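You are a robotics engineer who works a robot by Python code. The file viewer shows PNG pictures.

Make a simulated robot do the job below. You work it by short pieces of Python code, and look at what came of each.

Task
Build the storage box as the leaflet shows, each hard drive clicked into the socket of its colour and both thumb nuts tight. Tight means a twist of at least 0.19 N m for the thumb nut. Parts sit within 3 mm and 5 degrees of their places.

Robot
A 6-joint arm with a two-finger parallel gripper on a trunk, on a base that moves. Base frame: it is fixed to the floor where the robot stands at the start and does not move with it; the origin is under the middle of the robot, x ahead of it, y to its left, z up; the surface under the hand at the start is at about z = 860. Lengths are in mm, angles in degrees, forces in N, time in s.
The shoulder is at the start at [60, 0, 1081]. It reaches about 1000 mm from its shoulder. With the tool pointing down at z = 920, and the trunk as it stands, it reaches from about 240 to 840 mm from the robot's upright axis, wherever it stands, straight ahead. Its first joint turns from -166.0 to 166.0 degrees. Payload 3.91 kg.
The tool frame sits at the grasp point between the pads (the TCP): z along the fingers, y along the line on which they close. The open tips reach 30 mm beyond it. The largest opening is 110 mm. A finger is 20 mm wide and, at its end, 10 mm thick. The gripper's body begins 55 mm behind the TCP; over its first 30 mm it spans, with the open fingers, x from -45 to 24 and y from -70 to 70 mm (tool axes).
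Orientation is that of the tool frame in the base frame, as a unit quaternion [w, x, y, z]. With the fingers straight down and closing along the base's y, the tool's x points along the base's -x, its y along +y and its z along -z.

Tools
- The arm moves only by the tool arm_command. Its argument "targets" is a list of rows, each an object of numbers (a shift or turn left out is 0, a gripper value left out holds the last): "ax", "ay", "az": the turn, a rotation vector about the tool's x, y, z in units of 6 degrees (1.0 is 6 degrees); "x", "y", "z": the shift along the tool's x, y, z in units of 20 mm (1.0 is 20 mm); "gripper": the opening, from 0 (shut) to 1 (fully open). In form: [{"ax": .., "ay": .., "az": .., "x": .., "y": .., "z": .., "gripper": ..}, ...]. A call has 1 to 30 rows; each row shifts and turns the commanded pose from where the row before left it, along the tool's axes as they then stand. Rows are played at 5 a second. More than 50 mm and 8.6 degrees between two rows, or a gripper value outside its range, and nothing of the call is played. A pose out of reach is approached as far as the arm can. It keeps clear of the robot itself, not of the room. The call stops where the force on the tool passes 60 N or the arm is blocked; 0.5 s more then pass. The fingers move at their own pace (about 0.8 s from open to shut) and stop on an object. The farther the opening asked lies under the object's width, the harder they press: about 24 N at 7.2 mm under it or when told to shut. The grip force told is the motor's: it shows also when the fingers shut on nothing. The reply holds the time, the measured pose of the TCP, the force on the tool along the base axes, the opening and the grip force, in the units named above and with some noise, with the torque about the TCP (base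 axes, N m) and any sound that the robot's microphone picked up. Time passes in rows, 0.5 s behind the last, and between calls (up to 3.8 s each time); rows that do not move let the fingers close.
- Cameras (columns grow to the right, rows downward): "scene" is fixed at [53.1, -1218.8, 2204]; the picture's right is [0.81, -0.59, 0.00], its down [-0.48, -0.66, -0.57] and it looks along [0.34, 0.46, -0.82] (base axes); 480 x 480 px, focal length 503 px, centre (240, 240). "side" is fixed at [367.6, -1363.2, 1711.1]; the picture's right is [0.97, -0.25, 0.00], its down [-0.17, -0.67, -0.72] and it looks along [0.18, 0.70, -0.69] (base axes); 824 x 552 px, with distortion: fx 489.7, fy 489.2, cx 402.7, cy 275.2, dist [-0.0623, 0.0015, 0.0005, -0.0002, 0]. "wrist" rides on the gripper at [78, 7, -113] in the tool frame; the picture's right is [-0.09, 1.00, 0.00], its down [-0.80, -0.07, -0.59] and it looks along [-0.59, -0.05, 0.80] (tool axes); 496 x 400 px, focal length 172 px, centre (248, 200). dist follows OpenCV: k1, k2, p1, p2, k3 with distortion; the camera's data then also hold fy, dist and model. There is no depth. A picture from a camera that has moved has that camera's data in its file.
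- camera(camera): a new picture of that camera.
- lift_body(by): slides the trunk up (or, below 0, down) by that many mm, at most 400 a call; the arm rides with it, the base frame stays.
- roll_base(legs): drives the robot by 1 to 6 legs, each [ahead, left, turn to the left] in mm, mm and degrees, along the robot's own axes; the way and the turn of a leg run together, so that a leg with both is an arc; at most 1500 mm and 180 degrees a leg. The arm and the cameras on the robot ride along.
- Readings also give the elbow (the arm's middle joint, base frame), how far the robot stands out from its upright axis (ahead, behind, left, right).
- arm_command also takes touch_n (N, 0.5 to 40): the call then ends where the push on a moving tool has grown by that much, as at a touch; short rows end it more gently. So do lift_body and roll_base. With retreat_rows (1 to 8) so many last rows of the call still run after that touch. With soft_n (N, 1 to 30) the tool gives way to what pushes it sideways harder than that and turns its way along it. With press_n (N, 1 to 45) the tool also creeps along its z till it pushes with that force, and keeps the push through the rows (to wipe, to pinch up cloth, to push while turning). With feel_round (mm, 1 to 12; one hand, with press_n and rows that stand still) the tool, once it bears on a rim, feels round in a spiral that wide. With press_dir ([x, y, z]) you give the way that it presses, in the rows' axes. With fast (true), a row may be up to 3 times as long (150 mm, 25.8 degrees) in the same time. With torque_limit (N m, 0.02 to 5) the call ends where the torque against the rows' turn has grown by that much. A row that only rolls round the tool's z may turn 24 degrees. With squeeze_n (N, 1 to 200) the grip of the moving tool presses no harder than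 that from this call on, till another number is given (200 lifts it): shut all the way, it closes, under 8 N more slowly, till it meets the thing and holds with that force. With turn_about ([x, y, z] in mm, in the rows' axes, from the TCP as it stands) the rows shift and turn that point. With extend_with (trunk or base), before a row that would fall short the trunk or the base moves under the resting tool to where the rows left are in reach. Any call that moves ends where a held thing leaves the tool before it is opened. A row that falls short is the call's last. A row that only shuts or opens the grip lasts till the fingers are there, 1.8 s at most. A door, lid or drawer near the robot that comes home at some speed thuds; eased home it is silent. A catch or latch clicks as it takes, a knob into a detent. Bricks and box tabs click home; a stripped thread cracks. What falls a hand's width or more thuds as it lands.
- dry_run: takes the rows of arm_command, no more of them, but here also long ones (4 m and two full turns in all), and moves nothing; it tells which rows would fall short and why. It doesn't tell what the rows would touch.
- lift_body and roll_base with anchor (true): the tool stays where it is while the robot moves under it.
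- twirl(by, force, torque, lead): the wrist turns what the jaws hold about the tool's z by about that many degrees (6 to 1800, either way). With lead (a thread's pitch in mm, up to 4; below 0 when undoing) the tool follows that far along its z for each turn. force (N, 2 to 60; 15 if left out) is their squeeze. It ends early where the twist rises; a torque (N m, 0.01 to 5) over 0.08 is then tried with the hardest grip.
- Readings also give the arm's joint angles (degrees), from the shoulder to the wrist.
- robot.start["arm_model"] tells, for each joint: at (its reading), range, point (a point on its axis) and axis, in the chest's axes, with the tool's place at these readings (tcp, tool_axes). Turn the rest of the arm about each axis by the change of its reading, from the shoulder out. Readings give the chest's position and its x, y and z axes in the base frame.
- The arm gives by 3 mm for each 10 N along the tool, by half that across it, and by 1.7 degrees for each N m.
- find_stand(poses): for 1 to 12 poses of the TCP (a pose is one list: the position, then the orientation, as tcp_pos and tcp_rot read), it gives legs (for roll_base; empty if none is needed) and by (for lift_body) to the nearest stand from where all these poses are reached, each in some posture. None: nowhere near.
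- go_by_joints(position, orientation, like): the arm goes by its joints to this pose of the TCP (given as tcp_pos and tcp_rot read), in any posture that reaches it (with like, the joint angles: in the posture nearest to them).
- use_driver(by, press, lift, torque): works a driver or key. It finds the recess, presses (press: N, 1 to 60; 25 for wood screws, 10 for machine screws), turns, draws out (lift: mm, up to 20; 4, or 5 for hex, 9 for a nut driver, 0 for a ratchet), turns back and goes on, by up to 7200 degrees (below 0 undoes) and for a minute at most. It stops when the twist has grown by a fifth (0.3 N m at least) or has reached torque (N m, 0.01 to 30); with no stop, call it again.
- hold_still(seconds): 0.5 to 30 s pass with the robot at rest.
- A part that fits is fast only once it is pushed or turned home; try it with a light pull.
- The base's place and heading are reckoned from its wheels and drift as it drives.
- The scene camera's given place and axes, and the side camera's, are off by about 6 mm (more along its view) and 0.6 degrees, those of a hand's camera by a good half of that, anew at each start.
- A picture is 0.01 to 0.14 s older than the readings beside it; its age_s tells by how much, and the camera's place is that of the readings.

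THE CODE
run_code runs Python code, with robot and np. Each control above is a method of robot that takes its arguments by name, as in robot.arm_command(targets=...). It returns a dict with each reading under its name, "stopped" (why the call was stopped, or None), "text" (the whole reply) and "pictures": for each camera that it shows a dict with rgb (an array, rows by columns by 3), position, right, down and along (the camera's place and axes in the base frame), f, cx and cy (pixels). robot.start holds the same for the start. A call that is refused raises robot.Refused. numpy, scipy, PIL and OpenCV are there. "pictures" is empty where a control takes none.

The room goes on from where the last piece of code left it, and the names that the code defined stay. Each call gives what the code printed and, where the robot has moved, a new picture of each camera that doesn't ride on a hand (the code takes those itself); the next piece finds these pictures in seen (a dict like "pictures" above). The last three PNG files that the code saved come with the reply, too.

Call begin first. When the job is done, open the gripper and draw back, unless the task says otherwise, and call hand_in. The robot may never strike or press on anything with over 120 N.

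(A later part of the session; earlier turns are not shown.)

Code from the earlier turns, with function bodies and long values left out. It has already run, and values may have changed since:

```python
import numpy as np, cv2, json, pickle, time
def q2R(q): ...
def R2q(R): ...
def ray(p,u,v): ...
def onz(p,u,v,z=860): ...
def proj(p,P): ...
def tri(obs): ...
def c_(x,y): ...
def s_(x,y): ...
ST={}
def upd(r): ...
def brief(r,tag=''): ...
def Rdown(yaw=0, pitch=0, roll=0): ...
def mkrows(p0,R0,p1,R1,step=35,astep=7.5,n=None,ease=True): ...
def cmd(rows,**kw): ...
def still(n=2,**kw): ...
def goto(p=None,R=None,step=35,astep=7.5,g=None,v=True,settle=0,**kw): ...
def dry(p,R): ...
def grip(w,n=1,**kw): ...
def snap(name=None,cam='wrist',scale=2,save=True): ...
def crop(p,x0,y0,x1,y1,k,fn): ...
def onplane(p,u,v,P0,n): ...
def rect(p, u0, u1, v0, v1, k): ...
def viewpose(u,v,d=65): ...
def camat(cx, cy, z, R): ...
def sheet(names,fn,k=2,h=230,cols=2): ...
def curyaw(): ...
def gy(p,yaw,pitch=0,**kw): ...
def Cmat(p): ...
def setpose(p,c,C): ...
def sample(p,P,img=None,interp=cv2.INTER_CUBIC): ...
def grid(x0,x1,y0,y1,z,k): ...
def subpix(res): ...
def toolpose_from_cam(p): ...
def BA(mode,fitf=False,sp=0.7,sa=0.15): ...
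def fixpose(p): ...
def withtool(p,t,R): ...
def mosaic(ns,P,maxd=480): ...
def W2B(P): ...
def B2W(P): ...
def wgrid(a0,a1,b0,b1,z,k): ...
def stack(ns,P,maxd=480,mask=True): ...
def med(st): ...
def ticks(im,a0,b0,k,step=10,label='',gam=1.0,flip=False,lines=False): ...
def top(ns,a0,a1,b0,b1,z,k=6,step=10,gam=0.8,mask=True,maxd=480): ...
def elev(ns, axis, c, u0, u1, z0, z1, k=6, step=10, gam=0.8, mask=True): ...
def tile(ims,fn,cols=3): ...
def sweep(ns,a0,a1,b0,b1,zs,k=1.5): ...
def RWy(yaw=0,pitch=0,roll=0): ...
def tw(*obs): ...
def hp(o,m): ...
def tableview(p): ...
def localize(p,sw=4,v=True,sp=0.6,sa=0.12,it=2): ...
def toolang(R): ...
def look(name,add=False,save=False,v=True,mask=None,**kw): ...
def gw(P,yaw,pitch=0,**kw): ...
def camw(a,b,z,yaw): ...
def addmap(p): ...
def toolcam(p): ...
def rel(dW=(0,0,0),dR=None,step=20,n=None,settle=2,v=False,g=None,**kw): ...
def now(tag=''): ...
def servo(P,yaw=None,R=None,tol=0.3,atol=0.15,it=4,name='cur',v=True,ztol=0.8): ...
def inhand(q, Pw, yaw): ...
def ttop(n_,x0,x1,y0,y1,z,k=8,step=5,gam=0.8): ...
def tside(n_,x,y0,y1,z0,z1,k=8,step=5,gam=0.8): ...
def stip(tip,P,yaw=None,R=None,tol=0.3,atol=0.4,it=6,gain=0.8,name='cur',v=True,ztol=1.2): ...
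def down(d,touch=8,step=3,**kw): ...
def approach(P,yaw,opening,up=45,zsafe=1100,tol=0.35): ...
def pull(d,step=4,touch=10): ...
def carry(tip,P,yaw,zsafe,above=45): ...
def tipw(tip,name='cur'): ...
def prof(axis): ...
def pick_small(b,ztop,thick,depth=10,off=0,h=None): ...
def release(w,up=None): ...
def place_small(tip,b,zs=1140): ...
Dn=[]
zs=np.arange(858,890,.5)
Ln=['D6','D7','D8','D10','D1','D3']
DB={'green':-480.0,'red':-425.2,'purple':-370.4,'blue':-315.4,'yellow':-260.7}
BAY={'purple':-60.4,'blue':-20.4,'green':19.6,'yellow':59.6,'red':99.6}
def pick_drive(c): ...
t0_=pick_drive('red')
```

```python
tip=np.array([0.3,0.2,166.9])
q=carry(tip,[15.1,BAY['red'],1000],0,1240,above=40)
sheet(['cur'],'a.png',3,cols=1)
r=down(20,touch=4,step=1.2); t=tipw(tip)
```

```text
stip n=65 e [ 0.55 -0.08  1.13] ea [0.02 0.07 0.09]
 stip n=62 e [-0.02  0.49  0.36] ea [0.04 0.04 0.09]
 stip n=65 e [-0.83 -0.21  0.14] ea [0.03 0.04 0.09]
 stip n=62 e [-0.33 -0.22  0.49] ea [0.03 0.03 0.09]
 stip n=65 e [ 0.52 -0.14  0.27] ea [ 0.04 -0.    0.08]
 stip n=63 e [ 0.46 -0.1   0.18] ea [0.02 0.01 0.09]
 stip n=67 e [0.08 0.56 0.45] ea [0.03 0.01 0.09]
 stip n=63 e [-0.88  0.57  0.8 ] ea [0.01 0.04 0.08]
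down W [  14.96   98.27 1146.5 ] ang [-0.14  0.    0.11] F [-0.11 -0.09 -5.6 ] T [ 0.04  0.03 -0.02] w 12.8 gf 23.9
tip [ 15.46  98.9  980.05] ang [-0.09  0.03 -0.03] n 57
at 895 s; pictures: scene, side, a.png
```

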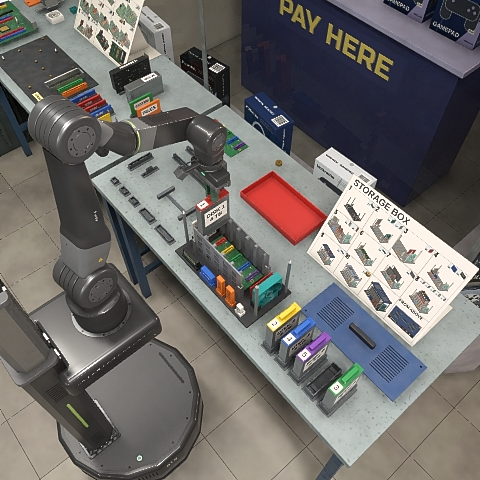

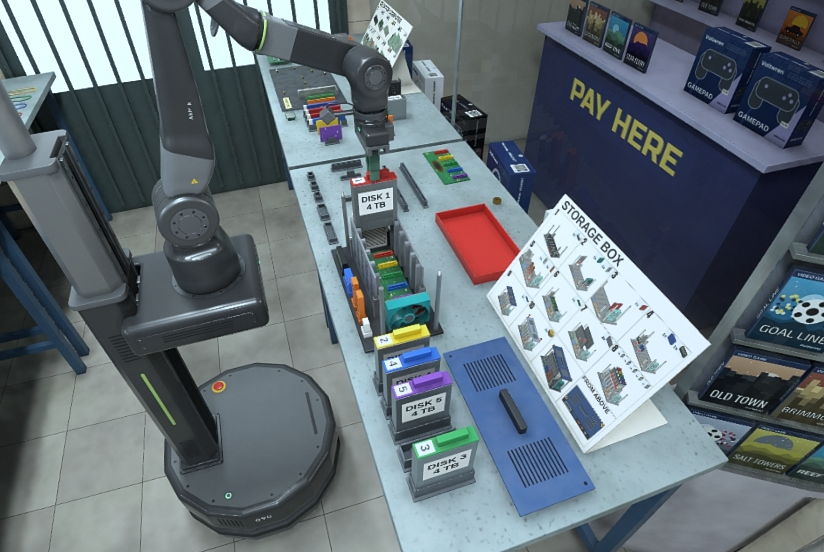

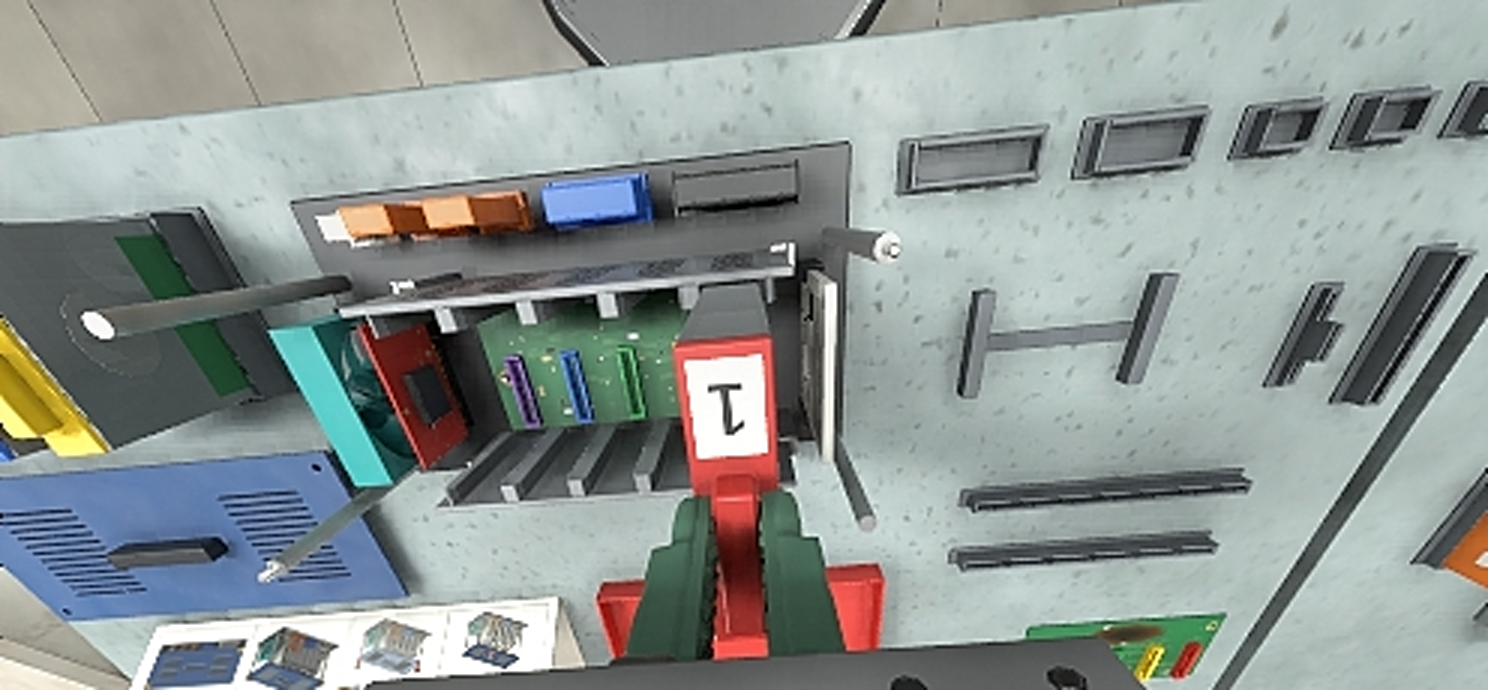

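```python
def feed_drive(tip,c):
    r=down(40,touch=6,step=3); t=tipw(tip)
    if r['stopped']: return False
    e=np.array([15.1,BAY[c],0])-t; e[2]=-(t[2]-899)
    r=rel(e,n=14,touch_n=6); now(); t=tipw(tip)
    if r['stopped']: return False
    r=down(16,touch=7,step=1); t=tipw(tip)
    return True
ok=feed_drive(tip,'red')
if ok:
    r=still(10,press_n=12); brief(r); t=tipw(tip)
sheet(['cur'],'a.png',3,cols=1)
```

```text
down W [  14.77   98.39 1104.1 ] ang [-0.14  0.    0.11] F [ 0.18 -0.31 -5.3 ] T [-0.01  0.01 -0.01] w 12.8 gf 23.5
tip [ 14.72  98.56 937.52] ang [-0.09  0.02 -0.03] n 43
 W [  15.8   100.32 1066.6 ] ang [-0.14  0.    0.  ] F [ 0.37 -0.43 -6.8 ] T [0.   0.   0.01] w 12.8 gf 24.1
tip [ 15.44 100.57 899.53] ang [-0.08  0.01 -0.06] n 38
down W [  15.45   99.54 1052.3 ] ang [-0.14  0.12  0.11] F [-3.21  0.01 -1.2 ] T [-0.04  0.01 -0.01] w 12.8 gf 23.7
tip [ 14.59  99.74 884.86] ang [-0.09  0.03 -0.01] n 35
 t 907.8 p [528.1, -447.9, 1052.3] yaw 3.7 z [0.002, 0.002, -1.0] F [-3.5, -0.7, 5.8] T [0.05, 0.06, -0.04] w 12.8 gf 24.3 | mean force: [-2.82, -0.24, 5.4] ; joints allow a turn about the tool's z of: [160.0, -180.0]
tip [ 14.57  99.71 884.82] ang [-0.09  0.03 -0.01] n 35
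at 908 s; pictures: scene, side, a.png
```

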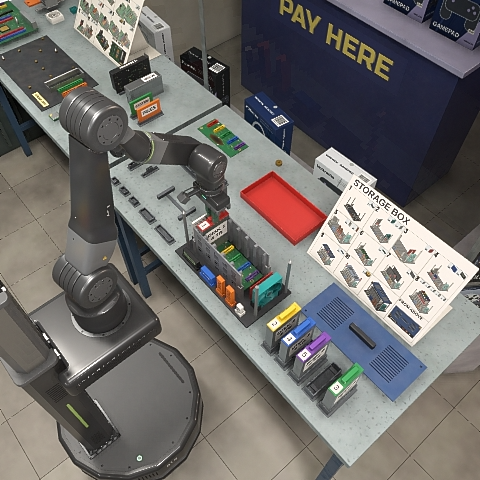

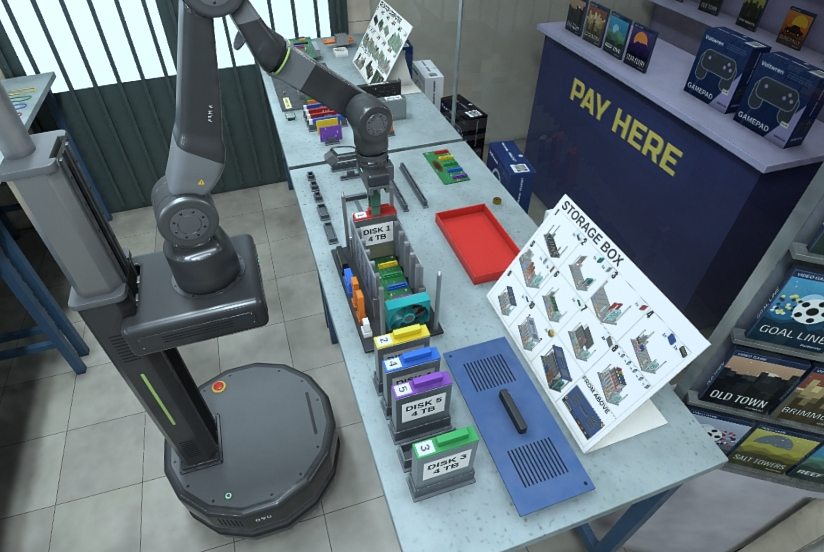

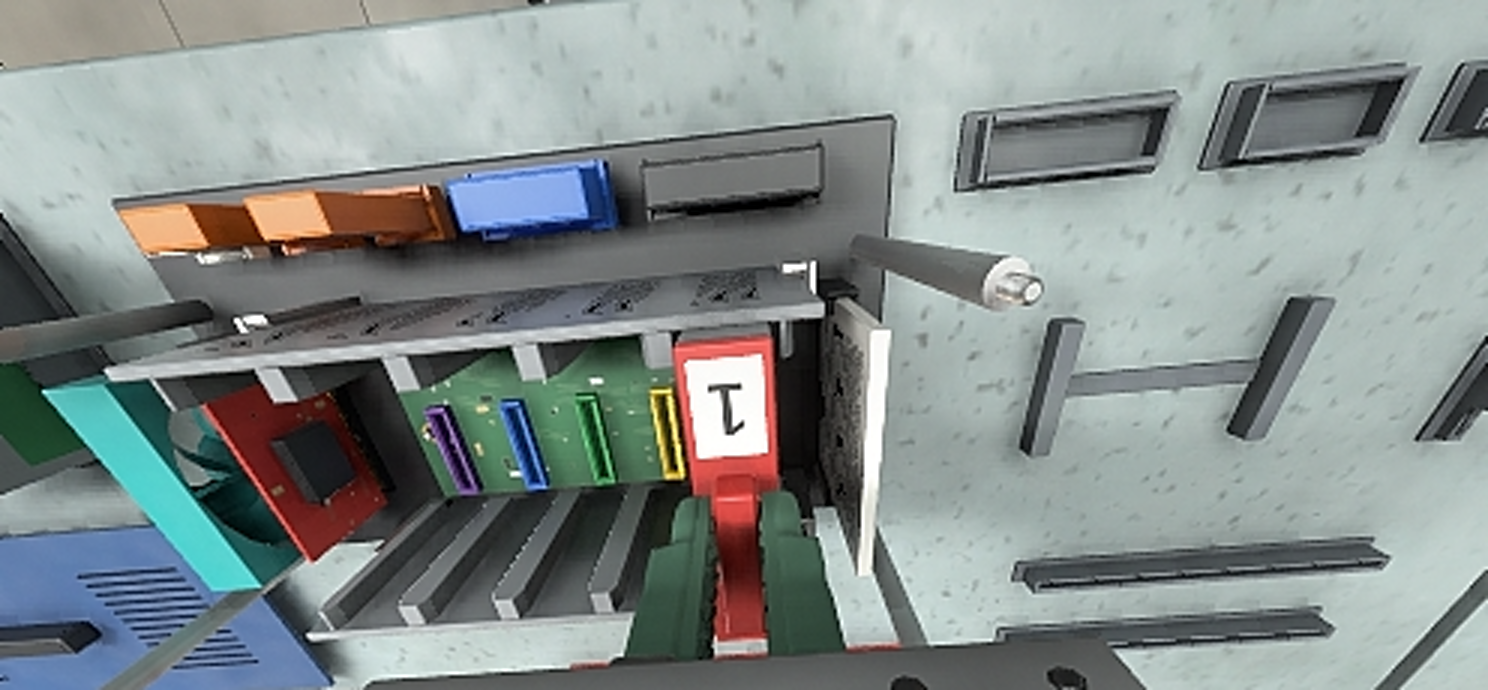

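```python
for f in (14,22):
    r=still(10,press_n=f); brief(r); t=tipw(tip)
    if 'heard' in r['text']: break
tile([ttop('g3',0,70,-25,25,31.9),ttop('cur',0,70,-25,25,31.9)],'b.png',2)
```

```text
t 910.0 p [528.1, -447.9, 1052.3] yaw 3.7 z [0.002, 0.002, -1.0] F [-3.2, -0.2, 8.9] T [0.02, 0.07, -0.04] w 12.8 gf 23.8 | mean force: [-2.86, -0.27, 8.17] ; joints allow a turn about the tool's z of: [160.0, -180.0]
tip [ 14.56  99.73 884.86] ang [-0.08  0.03 -0.02] n 36
 t 912.2 p [528.1, -447.9, 1052.3] yaw 3.7 z [0.002, 0.002, -1.0] F [-2.7, -0.1, 15.3] T [-0.03, 0.15, -0.01] w 12.8 gf 23.9 | mean force: [-3.0, -0.52, 15.3] ; joints allow a turn about the tool's z of: [160.0, -180.0]
tip [ 14.67  99.71 884.84] ang [-0.08  0.06 -0.02] n 34
at 912 s; pictures: scene, side, b.png
```

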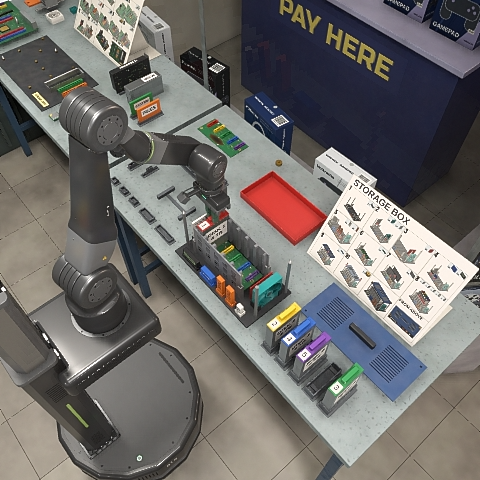

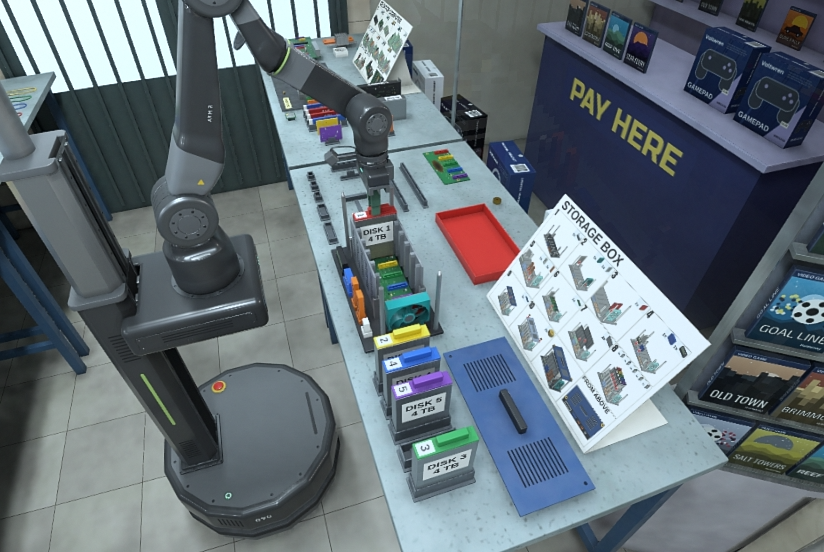

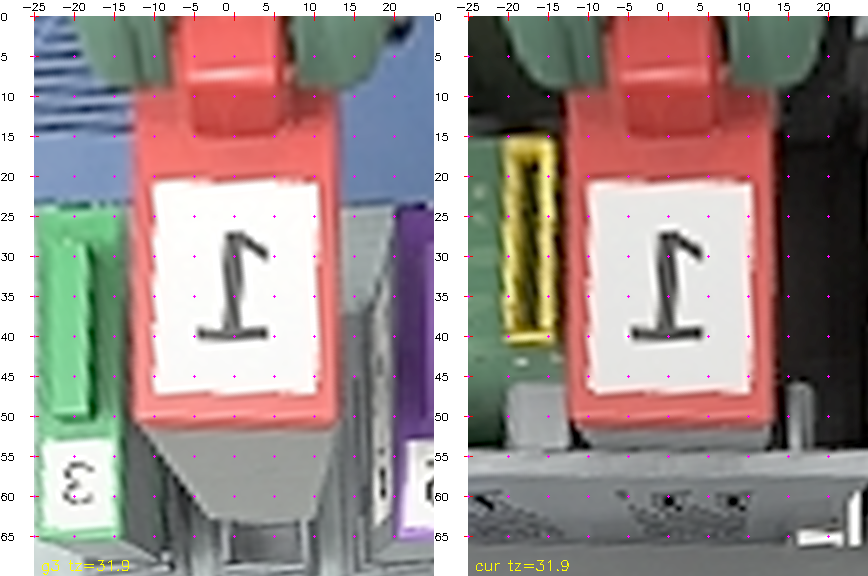

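```python
HEARD=[]
def upd(r):
    if 'tcp_pos' in r:
        ST['p']=np.array(r['tcp_pos'],float); ST['R']=q2R(r['tcp_rot']); ST['r']=r
    for l in r['text'].split('\n'):
        if 'heard' in l: HEARD.append((r.get('clock'),l)); print('  **',r.get('clock'),l)
    return r
r=still(8,press_n=1); now(); t=tipw(tip)
for i in range(5):
    r=rel([0,0,0.7],n=1,settle=3); print(r['text'].split('mean force')[1].split('\n')[0]); t=tipw(tip)
```

```text
W [  15.45   99.54 1052.3 ] ang [-0.14  0.12  0.11] F [-2.54 -0.53 -6.  ] T [ 0.06 -0.13  0.01] w 12.8 gf 24.0
tip [ 14.64  99.72 884.87] ang [-0.08  0.04 -0.02] n 36
: [-2.89, -0.19, -4.79]
tip [ 14.65  99.74 884.82] ang [-0.08  0.05 -0.01] n 36
: [-2.73, -0.53, -7.4]
tip [ 14.65  99.73 884.81] ang [-0.08  0.03 -0.01] n 36
: [-2.36, -0.58, -9.82]
tip [ 14.62  99.73 884.85] ang [-0.08  0.04 -0.02] n 36
: [-2.83, 0.05, -9.66]
tip [ 14.62  99.72 884.85] ang [-0.08  0.04 -0.02] n 34
: [-2.69, 0.34, -12.34]
tip [ 14.54  99.7  884.88] ang [-0.09 -0.01 -0.01] n 36
at 919 s; pictures: scene, side
```

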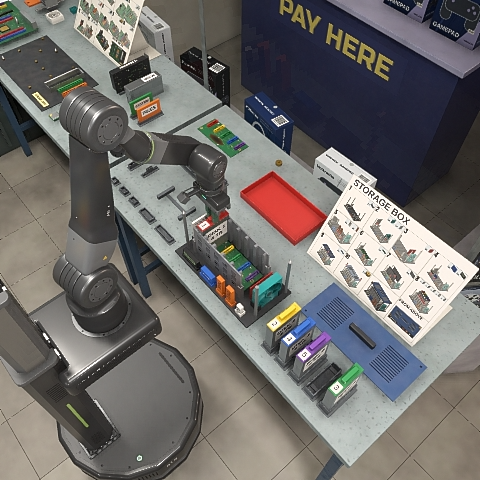

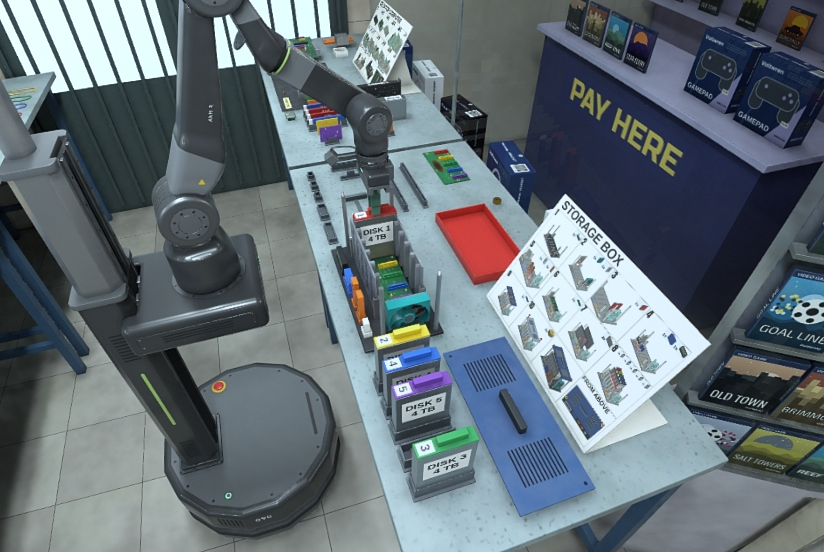

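```python
r=still(10,press_n=20); brief(r); t=tipw(tip)
r=still(6,press_n=6); grip(24,1); r=rel([0,0,36],n=9,touch_n=5); rel([0,0,25])
t0_=pick_drive('yellow')
sheet(['g','g3'],'a.png')
tile([ttop('g3',0,70,-25,25,t0_[2]),ttop('g3',0,70,-25,25,t0_[2]+135)],'b.png',2)
p=snap(cam='side'); crop(p,330,200,480,420,5,'c.png')
```

```text
t 920.7 p [528.1, -447.9, 1052.3] yaw 3.7 z [0.002, 0.002, -1.0] F [-3.0, -1.1, 12.7] T [0.03, 0.18, -0.02] w 12.8 gf 24.3 | mean force: [-3.35, -0.36, 12.0] ; joints allow a turn about the tool's z of: [160.0, -180.0]
tip [ 14.61  99.73 884.86] ang [-0.08  0.03 -0.02] n 34
grip t 924.1 p [528.3, -447.8, 1052.3] yaw 3.7 z [-0.0, 0.002, -1.0] F [0.5, 0.0, 0.0] T [-0.01, 0.0, -0.02] w 23.9 gf 0.0 | mean force: [-0.38, 0.02, -0.46] ; joints allow a turn about the tool's z of: [160.0, -180.0]
 stip n=18 e [ 1.6  -0.8   0.43] ea [ 0.26 -0.27  0.04]
 stip n=17 e [-0.5  -0.44  1.45] ea [ 0.26 -0.38  0.06]
 stip n=17 e [ 0.8   0.29 -0.3 ] ea [0.12 0.32 0.04]
 stip n=19 e [-0.36 -0.52 -0.52] ea [0.15 0.29 0.04]
 stip n=18 e [-0.37 -0.55 -0.53] ea [0.16 0.29 0.02]
 stip n=19 e [-0.35 -0.48 -0.54] ea [0.15 0.29 0.03]
grip t 940.4 p [501.9, -810.6, 1034.6] yaw 3.7 z [0.006, 0.0, -1.0] F [-0.5, -0.4, 0.3] T [-0.01, 0.02, 0.01] w 12.9 gf 23.9 | mean force: [0.26, 0.21, -0.23] ; joints allow a turn about the tool's z of: [210.0, -130.0]
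loc n=17 med=0.17 d= [-0.03 -0.2   0.59 -0.01  0.06  0.1 ] tool W [ -34.7  -260.8  1035.29] ang [ 0.    0.25 -0.07]
 W [ -34.79 -260.61 1034.6 ] ang [-0.14  0.34 -0.01] F [-0.53 -0.37  0.3 ] T [-0.01  0.02  0.01] w 12.9 gf 23.9
top in hand [ 0.54  0.14 30.89]
pull W [ -35.06 -260.1  1072.5 ] ang [-0.14  0.23 -0.01] F [ 0.21  0.09 -7.1 ] T [ 0.01  0.01 -0.02] w 12.9 gf 24.0
 t 945.7 p [499.8, -812.3, 1241.5] yaw 3.7 z [0.006, 0.0, -1.0] F [-0.1, 0.6, -6.1] T [-0.01, -0.03, -0.01] w 12.9 gf 23.9 | mean force: [-0.18, 0.34, -6.44] ; joints allow a turn about the tool's z of: [210.0, -130.0]
loc n=32 med=0.14 d= [ 0.57  0.48 -1.02 -0.01 -0.07  0.05] tool W [ -36.09 -261.56 1239.99] ang [-0.05  0.35 -0.08]
at 946 s; pictures: scene, side, a.png, b.png, c.png
```

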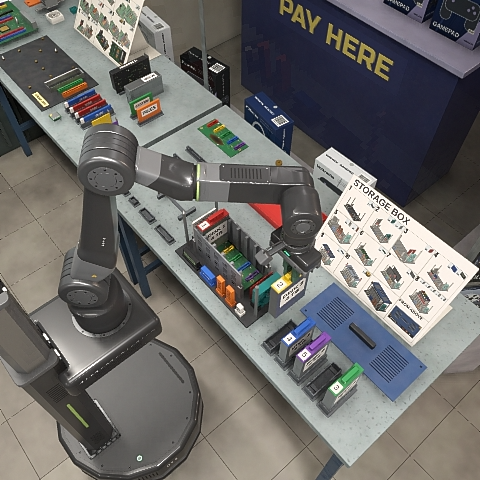

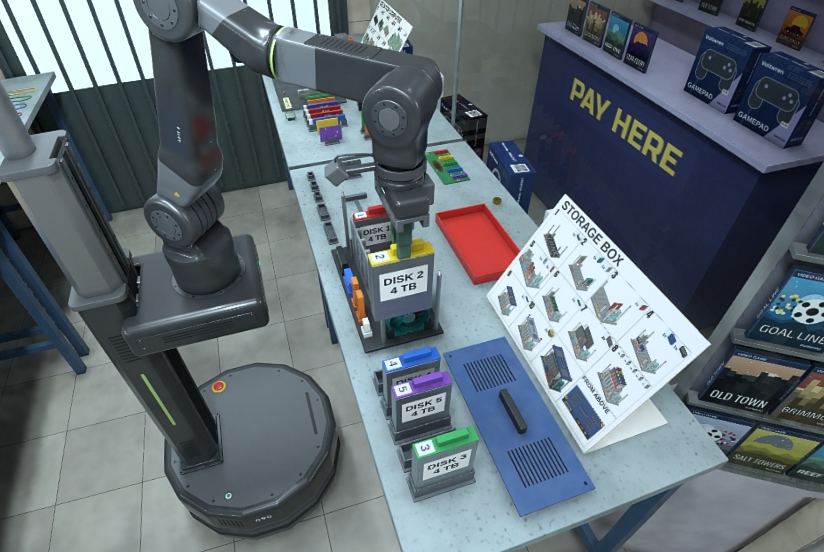

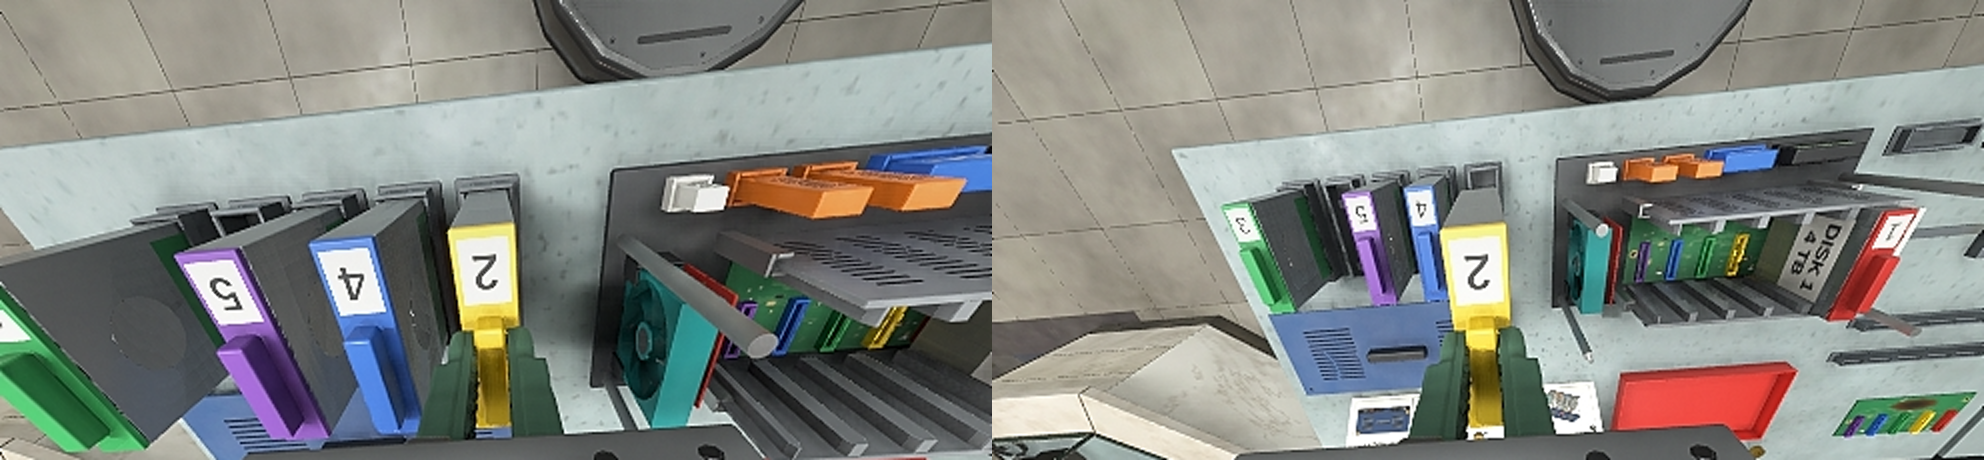

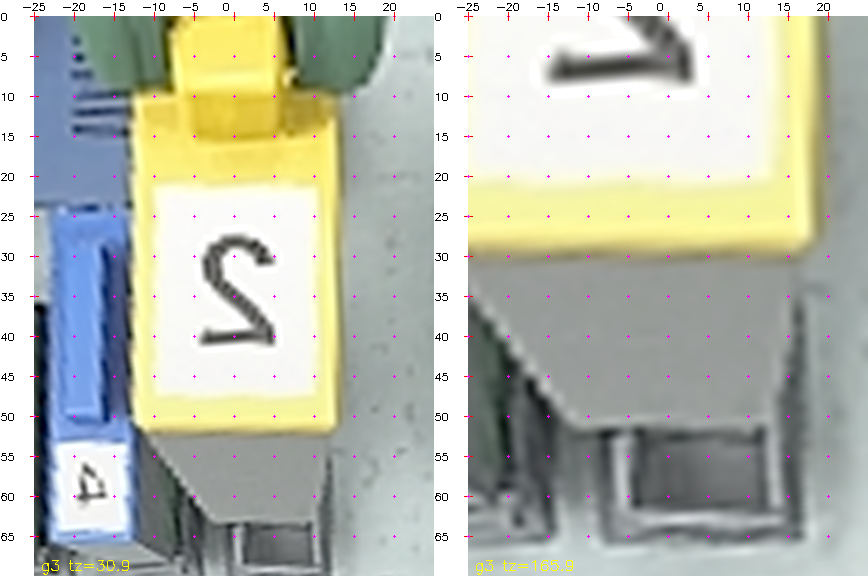

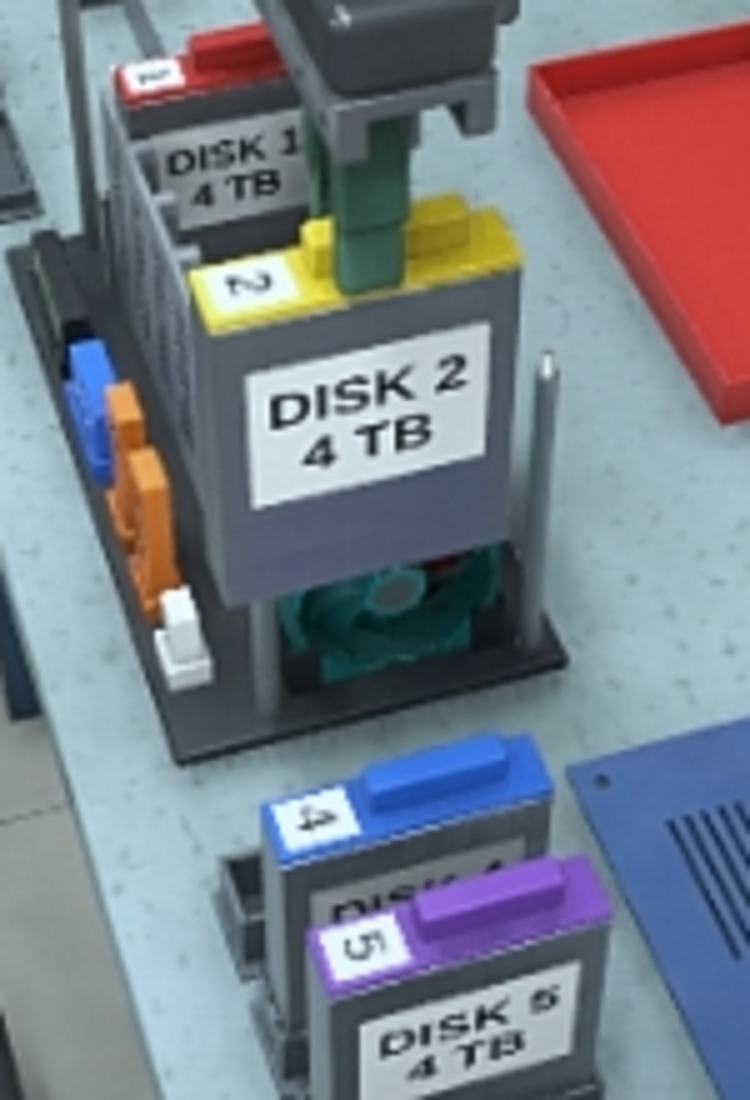

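```python
tip=np.array([0.6,0.2,165.9])
def enter_drive(tip,c):
    q=carry(tip,[15.1,BAY[c],1000],0,1240,above=40)
    r=down(20,touch=4,step=1.2); t=tipw(tip)
    if r['stopped']: return False
    r=down(40,touch=6,step=3); t=tipw(tip)
    if r['stopped']: return False
    e=np.array([15.0,BAY[c],0])-t; e[2]=-(t[2]-897)
    r=rel(e,n=14,touch_n=6); now(); t=tipw(tip)
    return not r['stopped']
ok=enter_drive(tip,'yellow')
if ok:
    for i in range(14):
        r=rel([0,0,-1.3],n=1,settle=2); f=np.array(json.loads(r['text'].split('mean force: ')[1].split('\n')[0]))
        print('z %.1f'%(r['tcp_pos'][2]-tip[2]),f)
        if f[2]>12: break
    t=tipw(tip)
```

```text
stip n=58 e [0.53 0.27 0.4 ] ea [ 0.01 -0.21  0.13]
 stip n=56 e [-0.92 -0.27  0.31] ea [ 0.04 -0.3   0.11]
 stip n=58 e [ 0.15  0.23 -0.09] ea [ 0.03 -0.22  0.12]
down W [  16.03   58.61 1144.8 ] ang [-0.03 -0.23  0.01] F [ 1.12  0.33 -5.2 ] T [-0.02 -0.03  0.02] w 12.9 gf 24.4
tip [ 15.    59.55 979.25] ang [-0.12 -0.21 -0.04] n 54
down W [  16.22   59.9  1104.8 ] ang [-0.26 -0.   -0.11] F [-1.5  0.1 -5.4] T [ 0.01 -0.    0.  ] w 12.9 gf 24.3
tip [ 15.95  59.37 938.59] ang [-0.15  0.03 -0.19] n 37
 W [  13.87   59.36 1063.3 ] ang [-0.14  0.11 -0.12] F [ 0.37 -0.43 -6.4 ] T [ 0.01 -0.03  0.07] w 12.9 gf 24.4
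tip [ 14.65  58.91 897.  ] ang [-0.12  0.12 -0.21] n 31
z 896.1 [-0.18  0.1  -6.19]
z 894.2 [ 0.06 -0.14 -5.91]
z 894.2 [ 0.15  0.34 -5.62]
z 891.9 [ 0.21  0.1  -5.77]
z 889.7 [-0.11  0.29 -6.33]
z 888.1 [ 0.59 -0.08 -5.74]
z 887.4 [-0.07  0.26 -6.04]
z 887.5 [ 0.33  0.33 -5.71]
z 885.5 [-0.56  0.5  -6.03]
  ** 974.9 heard: snap
z 884.7 [-0.53  1.32 -4.36]
z 884.7 [ 1.21  1.36 -1.41]
z 884.7 [-0.28  1.8   3.85]
z 884.7 [-0.36  2.15  6.8 ]
z 884.7 [-0.7   2.06 11.84]
tip [ 14.97  59.56 884.45] ang [-0.1   0.1  -0.07] n 28
at 978 s; pictures: scene, side
```

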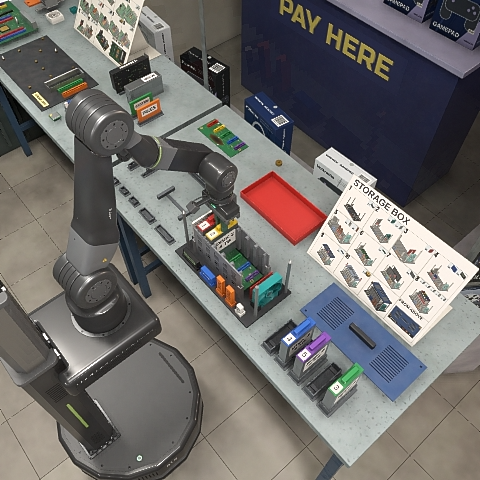

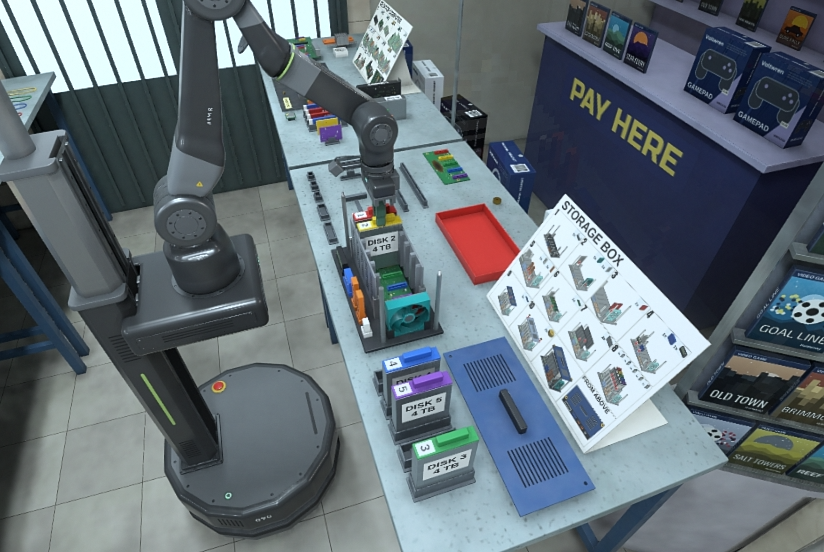

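```python
def leave_drive():
    r=still(6,press_n=6); grip(24,1); r=rel([0,0,36],n=9,touch_n=5); rel([0,0,25])
def do_drive(c):
    t0=pick_drive(c)
    tip=np.array([t0[0]+0.1,0.2,t0[2]+135])
    tile([ttop('g3',0,70,-25,25,t0[2]),ttop('g3',0,70,-25,25,t0[2]+135)],'b.png',2)
    if not enter_drive(tip,c): return tip,False
    n0=len(HEARD)
    r=down(15,touch=8,step=1); t=tipw(tip)
    r=still(10,press_n=18); brief(r); t=tipw(tip)
    return tip,(len(HEARD)>n0 and t[2]<886)
leave_drive()
tip,ok=do_drive('green'); print(ok)
sheet(['g3','cur'],'a.png')
```

```text
grip t 980.8 p [530.7, -488.6, 1050.8] yaw 3.7 z [0.002, 0.0, -1.0] F [-0.2, 0.3, -0.3] T [-0.01, 0.03, -0.04] w 24.0 gf 0.1 | mean force: [-0.07, 0.74, -1.24] ; joints allow a turn about the tool's z of: [170.0, -170.0]
 stip n=45 e [ 0.24 -0.03  0.75] ea [-0.01  0.04  0.09]
grip t 994.6 p [515.4, -1030.6, 1035.7] yaw 3.8 z [0.0, 0.0, -1.0] F [0.5, -0.4, 0.1] T [-0.07, 0.01, 0.0] w 13.0 gf 24.2 | mean force: [0.12, 0.15, 0.12] ; joints allow a turn about the tool's z of: [220.0, -110.0]
loc n=47 med=0.16 d= [ 0.18  0.51 -0.49  0.02 -0.02 -0.02] tool W [ -35.33 -480.4  1034.92] ang [-0.06  0.03  0.02]
 W [ -35.94 -481.02 1035.7 ] ang [-0.03  0.    0.  ] F [ 0.47 -0.43  0.1 ] T [-0.07  0.01  0.  ] w 13.0 gf 24.2
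top in hand [-0.22  0.39 30.52]
pull W [ -35.57 -479.95 1070.7 ] ang [-0.03  0.    0.11] F [ 0.53  0.47 -6.  ] T [-0.03  0.02  0.03] w 13.0 gf 24.4
 t 999.9 p [516.2, -1030.3, 1241.9] yaw 3.8 z [-0.0, 0.002, -1.0] F [-0.3, 0.3, -5.5] T [-0.03, 0.04, 0.0] w 13.0 gf 24.0 | mean force: [0.03, -0.1, -5.89] ; joints allow a turn about the tool's z of: [220.0, -110.0]
loc n=65 med=0.16 d= [-0.37  0.78 -0.67  0.02  0.09 -0.02] tool W [ -34.79 -479.97 1240.83] ang [-0.1  -0.1   0.11]
 stip n=58 e [0.35 0.15 2.39] ea [ 0.03 -0.05  0.1 ]
 stip n=58 e [ 0.57  0.07 -0.  ] ea [ 0.01 -0.05  0.11]
 stip n=59 e [ 0.56 -0.34 -0.68] ea [0.02 0.02 0.1 ]
 stip n=62 e [ 0.    0.64 -1.4 ] ea [ 0.02 -0.03  0.1 ]
 stip n=57 e [-0.13  0.22  0.1 ] ea [0.02 0.   0.09]
down W [  14.07   20.16 1145.  ] ang [-0.03 -0.11  0.  ] F [-0.07 -1.   -6.7 ] T [0.   0.03 0.  ] w 13.0 gf 24.1
tip [ 15.77  19.71 980.12] ang [-0.11 -0.03 -0.02] n 54
down W [  14.78   18.71 1104.4 ] ang [-0.03  0.    0.  ] F [ 0.05 -0.8  -5.7 ] T [ 0.04 -0.    0.  ] w 13.0 gf 24.3
tip [ 14.63  18.84 939.62] ang [-0.09 -0.02  0.02] n 43
 W [  15.81   20.75 1063.1 ] ang [-0.14 -0.23  0.12] F [-2.04 -0.57 -5.2 ] T [0.02 0.21 0.  ] w 13.0 gf 24.2
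tip [ 15.54  20.74 897.89] ang [-0.08 -0.36  0.02] n 29
  ** 1028.3 heard: snap
 t 1028.3 p [532.2, -527.5, 1051.6] yaw 3.7 z [0.0, 0.0, -1.0] F [-0.8, -1.4, -4.2] T [0.0, 0.26, 0.02] w 13.0 gf 23.6 | joints allow a turn about the tool's z of: [170.0, -170.0] ; heard: snap ; stopped in row 16: the force on the tool changed by as much as was asked; the commanded pose now lies on the row's line, as far along as the tool got
down W [  14.25   19.85 1051.6 ] ang [-0.14  0.    0.  ] F [-0.89 -1.34 -4.2 ] T [0.02 0.26 0.02] w 13.0 gf 23.6
tip [ 14.27  19.63 884.96] ang [-0.1  -0.13 -0.04] n 25
 t 1030.4 p [532.1, -527.5, 1051.6] yaw 3.7 z [0.002, -0.002, -1.0] F [-0.8, -1.4, 14.8] T [-0.03, 0.17, 0.0] w 13.0 gf 24.1 | mean force: [-1.32, -1.69, 10.68] ; joints allow a turn about the tool's z of: [170.0, -170.0]
tip [ 14.41  19.58 884.99] ang [-0.09 -0.05 -0.06] n 26
True
at 1030 s; pictures: scene, side, b.png, a.png
```

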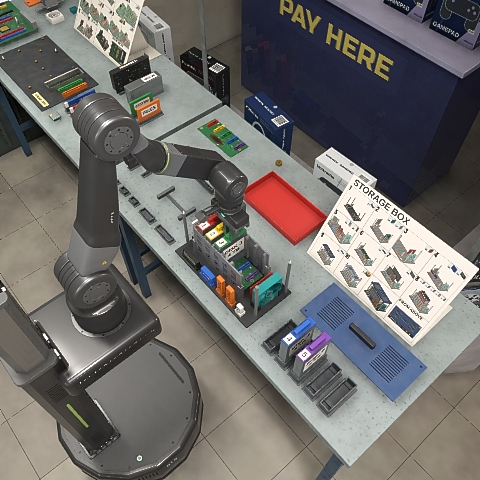

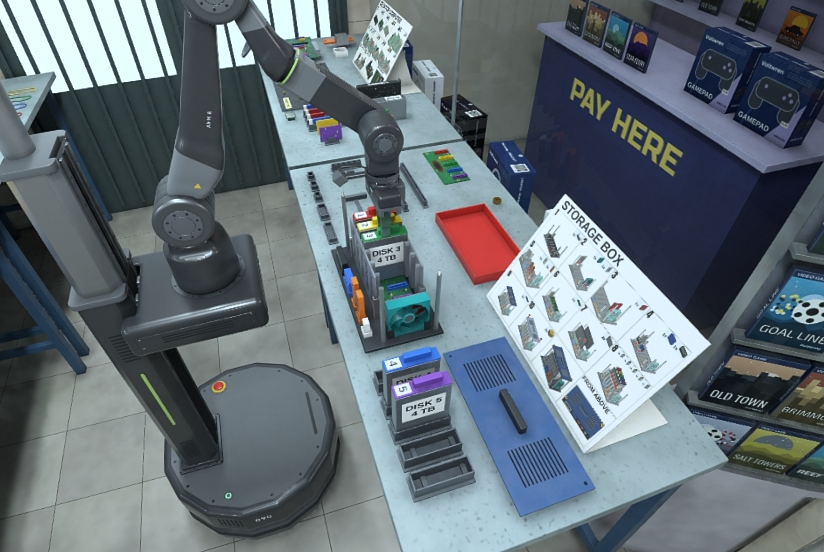

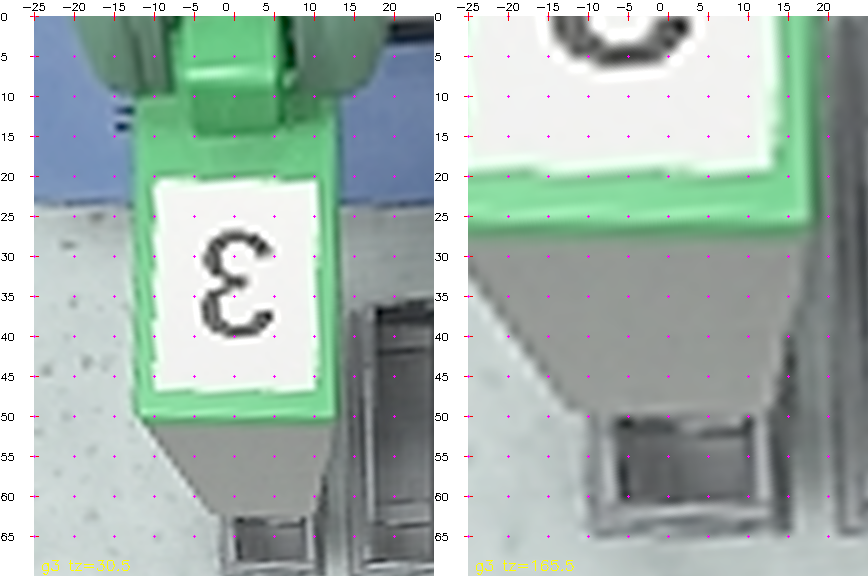

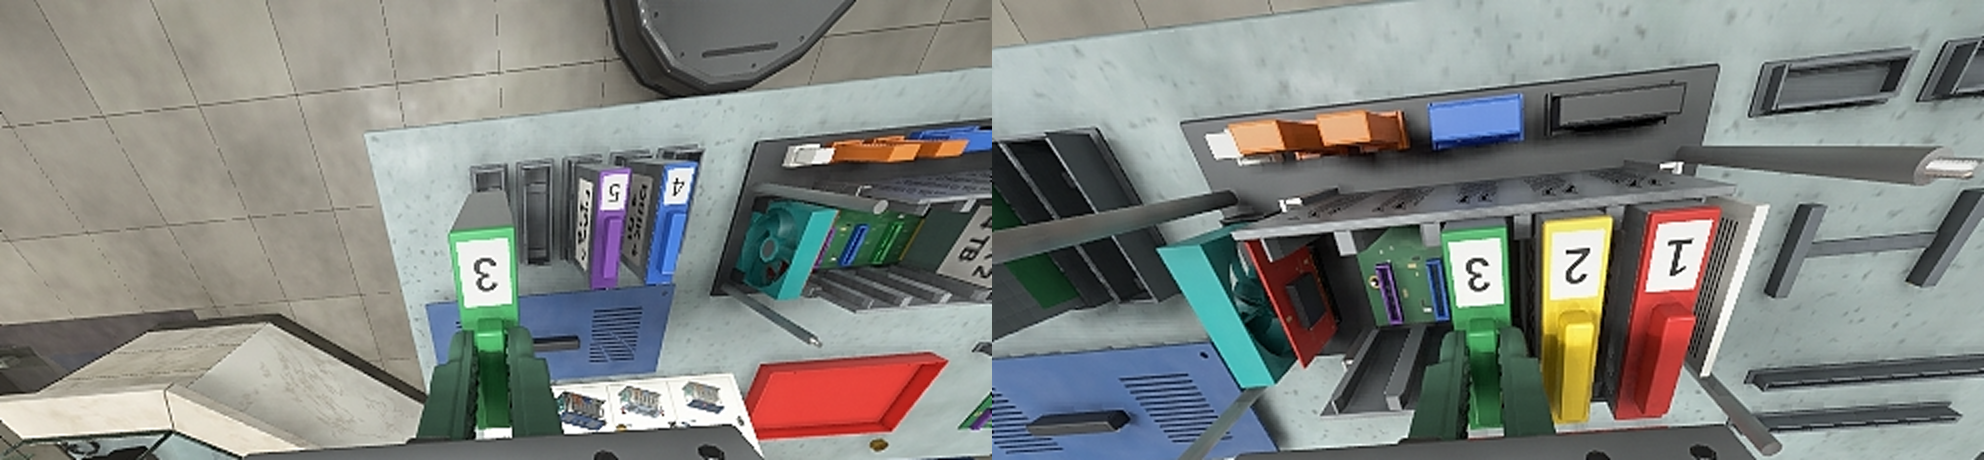

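```python
leave_drive()
tip,ok=do_drive('blue'); print(ok)
sheet(['g3','cur'],'a.png')
```

```text
grip t 1033.7 p [532.0, -527.2, 1051.9] yaw 3.7 z [0.0, 0.0, -1.0] F [0.4, -0.3, -0.4] T [-0.03, -0.03, 0.0] w 23.8 gf 0.0 | mean force: [-0.28, -0.52, -1.3] ; joints allow a turn about the tool's z of: [170.0, -170.0]
 stip n=44 e [ 1.32  0.24 -0.05] ea [ 0.   -0.17  0.05]
 stip n=45 e [ 0.55  1.06 -0.59] ea [-0.06 -0.13  0.05]
 stip n=45 e [0.6  0.06 0.25] ea [-0.04 -0.13  0.05]
 stip n=44 e [-0.09 -0.39  0.16] ea [-0.02 -0.13  0.05]
 stip n=45 e [-0.13 -0.01  0.04] ea [-0.02 -0.11  0.05]
grip t 1049.2 p [505.6, -865.6, 1036.0] yaw 3.7 z [-0.002, -0.0, -1.0] F [1.4, 1.1, 0.3] T [0.01, -0.02, 0.0] w 12.9 gf 24.2 | mean force: [0.13, 0.22, 0.03] ; joints allow a turn about the tool's z of: [210.0, -130.0]
loc n=45 med=0.12 d= [-0.23 -0.53 -0.32  0.    0.07  0.08] tool W [ -34.55 -315.59 1035.75] ang [-0.04 -0.23  0.04]
 W [ -34.76 -315.74 1036.  ] ang [-0.14 -0.11  0.  ] F [1.47 1.   0.3 ] T [ 0.01 -0.02  0.  ] w 12.9 gf 24.2
top in hand [ 0.43  0.17 31.35]
pull W [ -32.98 -314.65 1070.9 ] ang [-0.14 -0.11  0.  ] F [-0.21 -0.09 -5.7 ] T [-0.01  0.    0.02] w 12.9 gf 24.7
 t 1054.5 p [505.3, -868.5, 1241.4] yaw 3.7 z [-0.002, -0.0, -1.0] F [-0.8, -0.3, -6.5] T [0.0, 0.01, -0.02] w 12.9 gf 23.8 | mean force: [-0.04, -0.59, -6.29] ; joints allow a turn about the tool's z of: [210.0, -120.0]
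loc n=62 med=0.12 d= [ 0.1   0.24 -0.27  0.1   0.07  0.04] tool W [ -34.68 -317.69 1241.02] ang [-0.06 -0.21  0.12]
 stip n=55 e [-0.45 -0.27 -0.07] ea [-0.03  0.27  0.09]
 stip n=55 e [-0.47 -0.19 -0.16] ea [-0.03  0.28  0.1 ]
 stip n=56 e [-1.02  1.13  0.28] ea [-0.04  0.23  0.11]
 stip n=55 e [ 0.79 -0.    0.18] ea [-0.06  0.3   0.1 ]
 stip n=55 e [ 0.4  -0.32  0.51] ea [-0.07  0.31  0.09]
 stip n=53 e [ 0.76  0.27 -0.15] ea [-0.06  0.3   0.11]
 stip n=55 e [-0.65 -0.44 -0.64] ea [-0.03  0.3   0.1 ]
 stip n=54 e [-0.33 -0.01 -0.3 ] ea [-0.02  0.29  0.11]
 t 1073.1 p [536.5, -569.1, 1159.9] yaw 3.7 z [0.008, 0.004, -1.0] F [-0.1, 0.7, -3.7] T [0.08, -0.07, 0.0] w 12.9 gf 23.8 | joints allow a turn about the tool's z of: [180.0, -160.0] ; stopped in row 8: the force on the tool changed by as much as was asked; the commanded pose now lies on the row's line, as far along as the tool got
down W [  15.78  -21.95 1159.9 ] ang [-0.14  0.47  0.21] F [-0.05  0.71 -3.7 ] T [ 0.08 -0.08  0.  ] w 12.9 gf 23.8
tip [ 16.42 -21.   993.65] ang [-0.06  0.38  0.11] n 52
False
at 1073 s; pictures: scene, side, b.png, a.png
```

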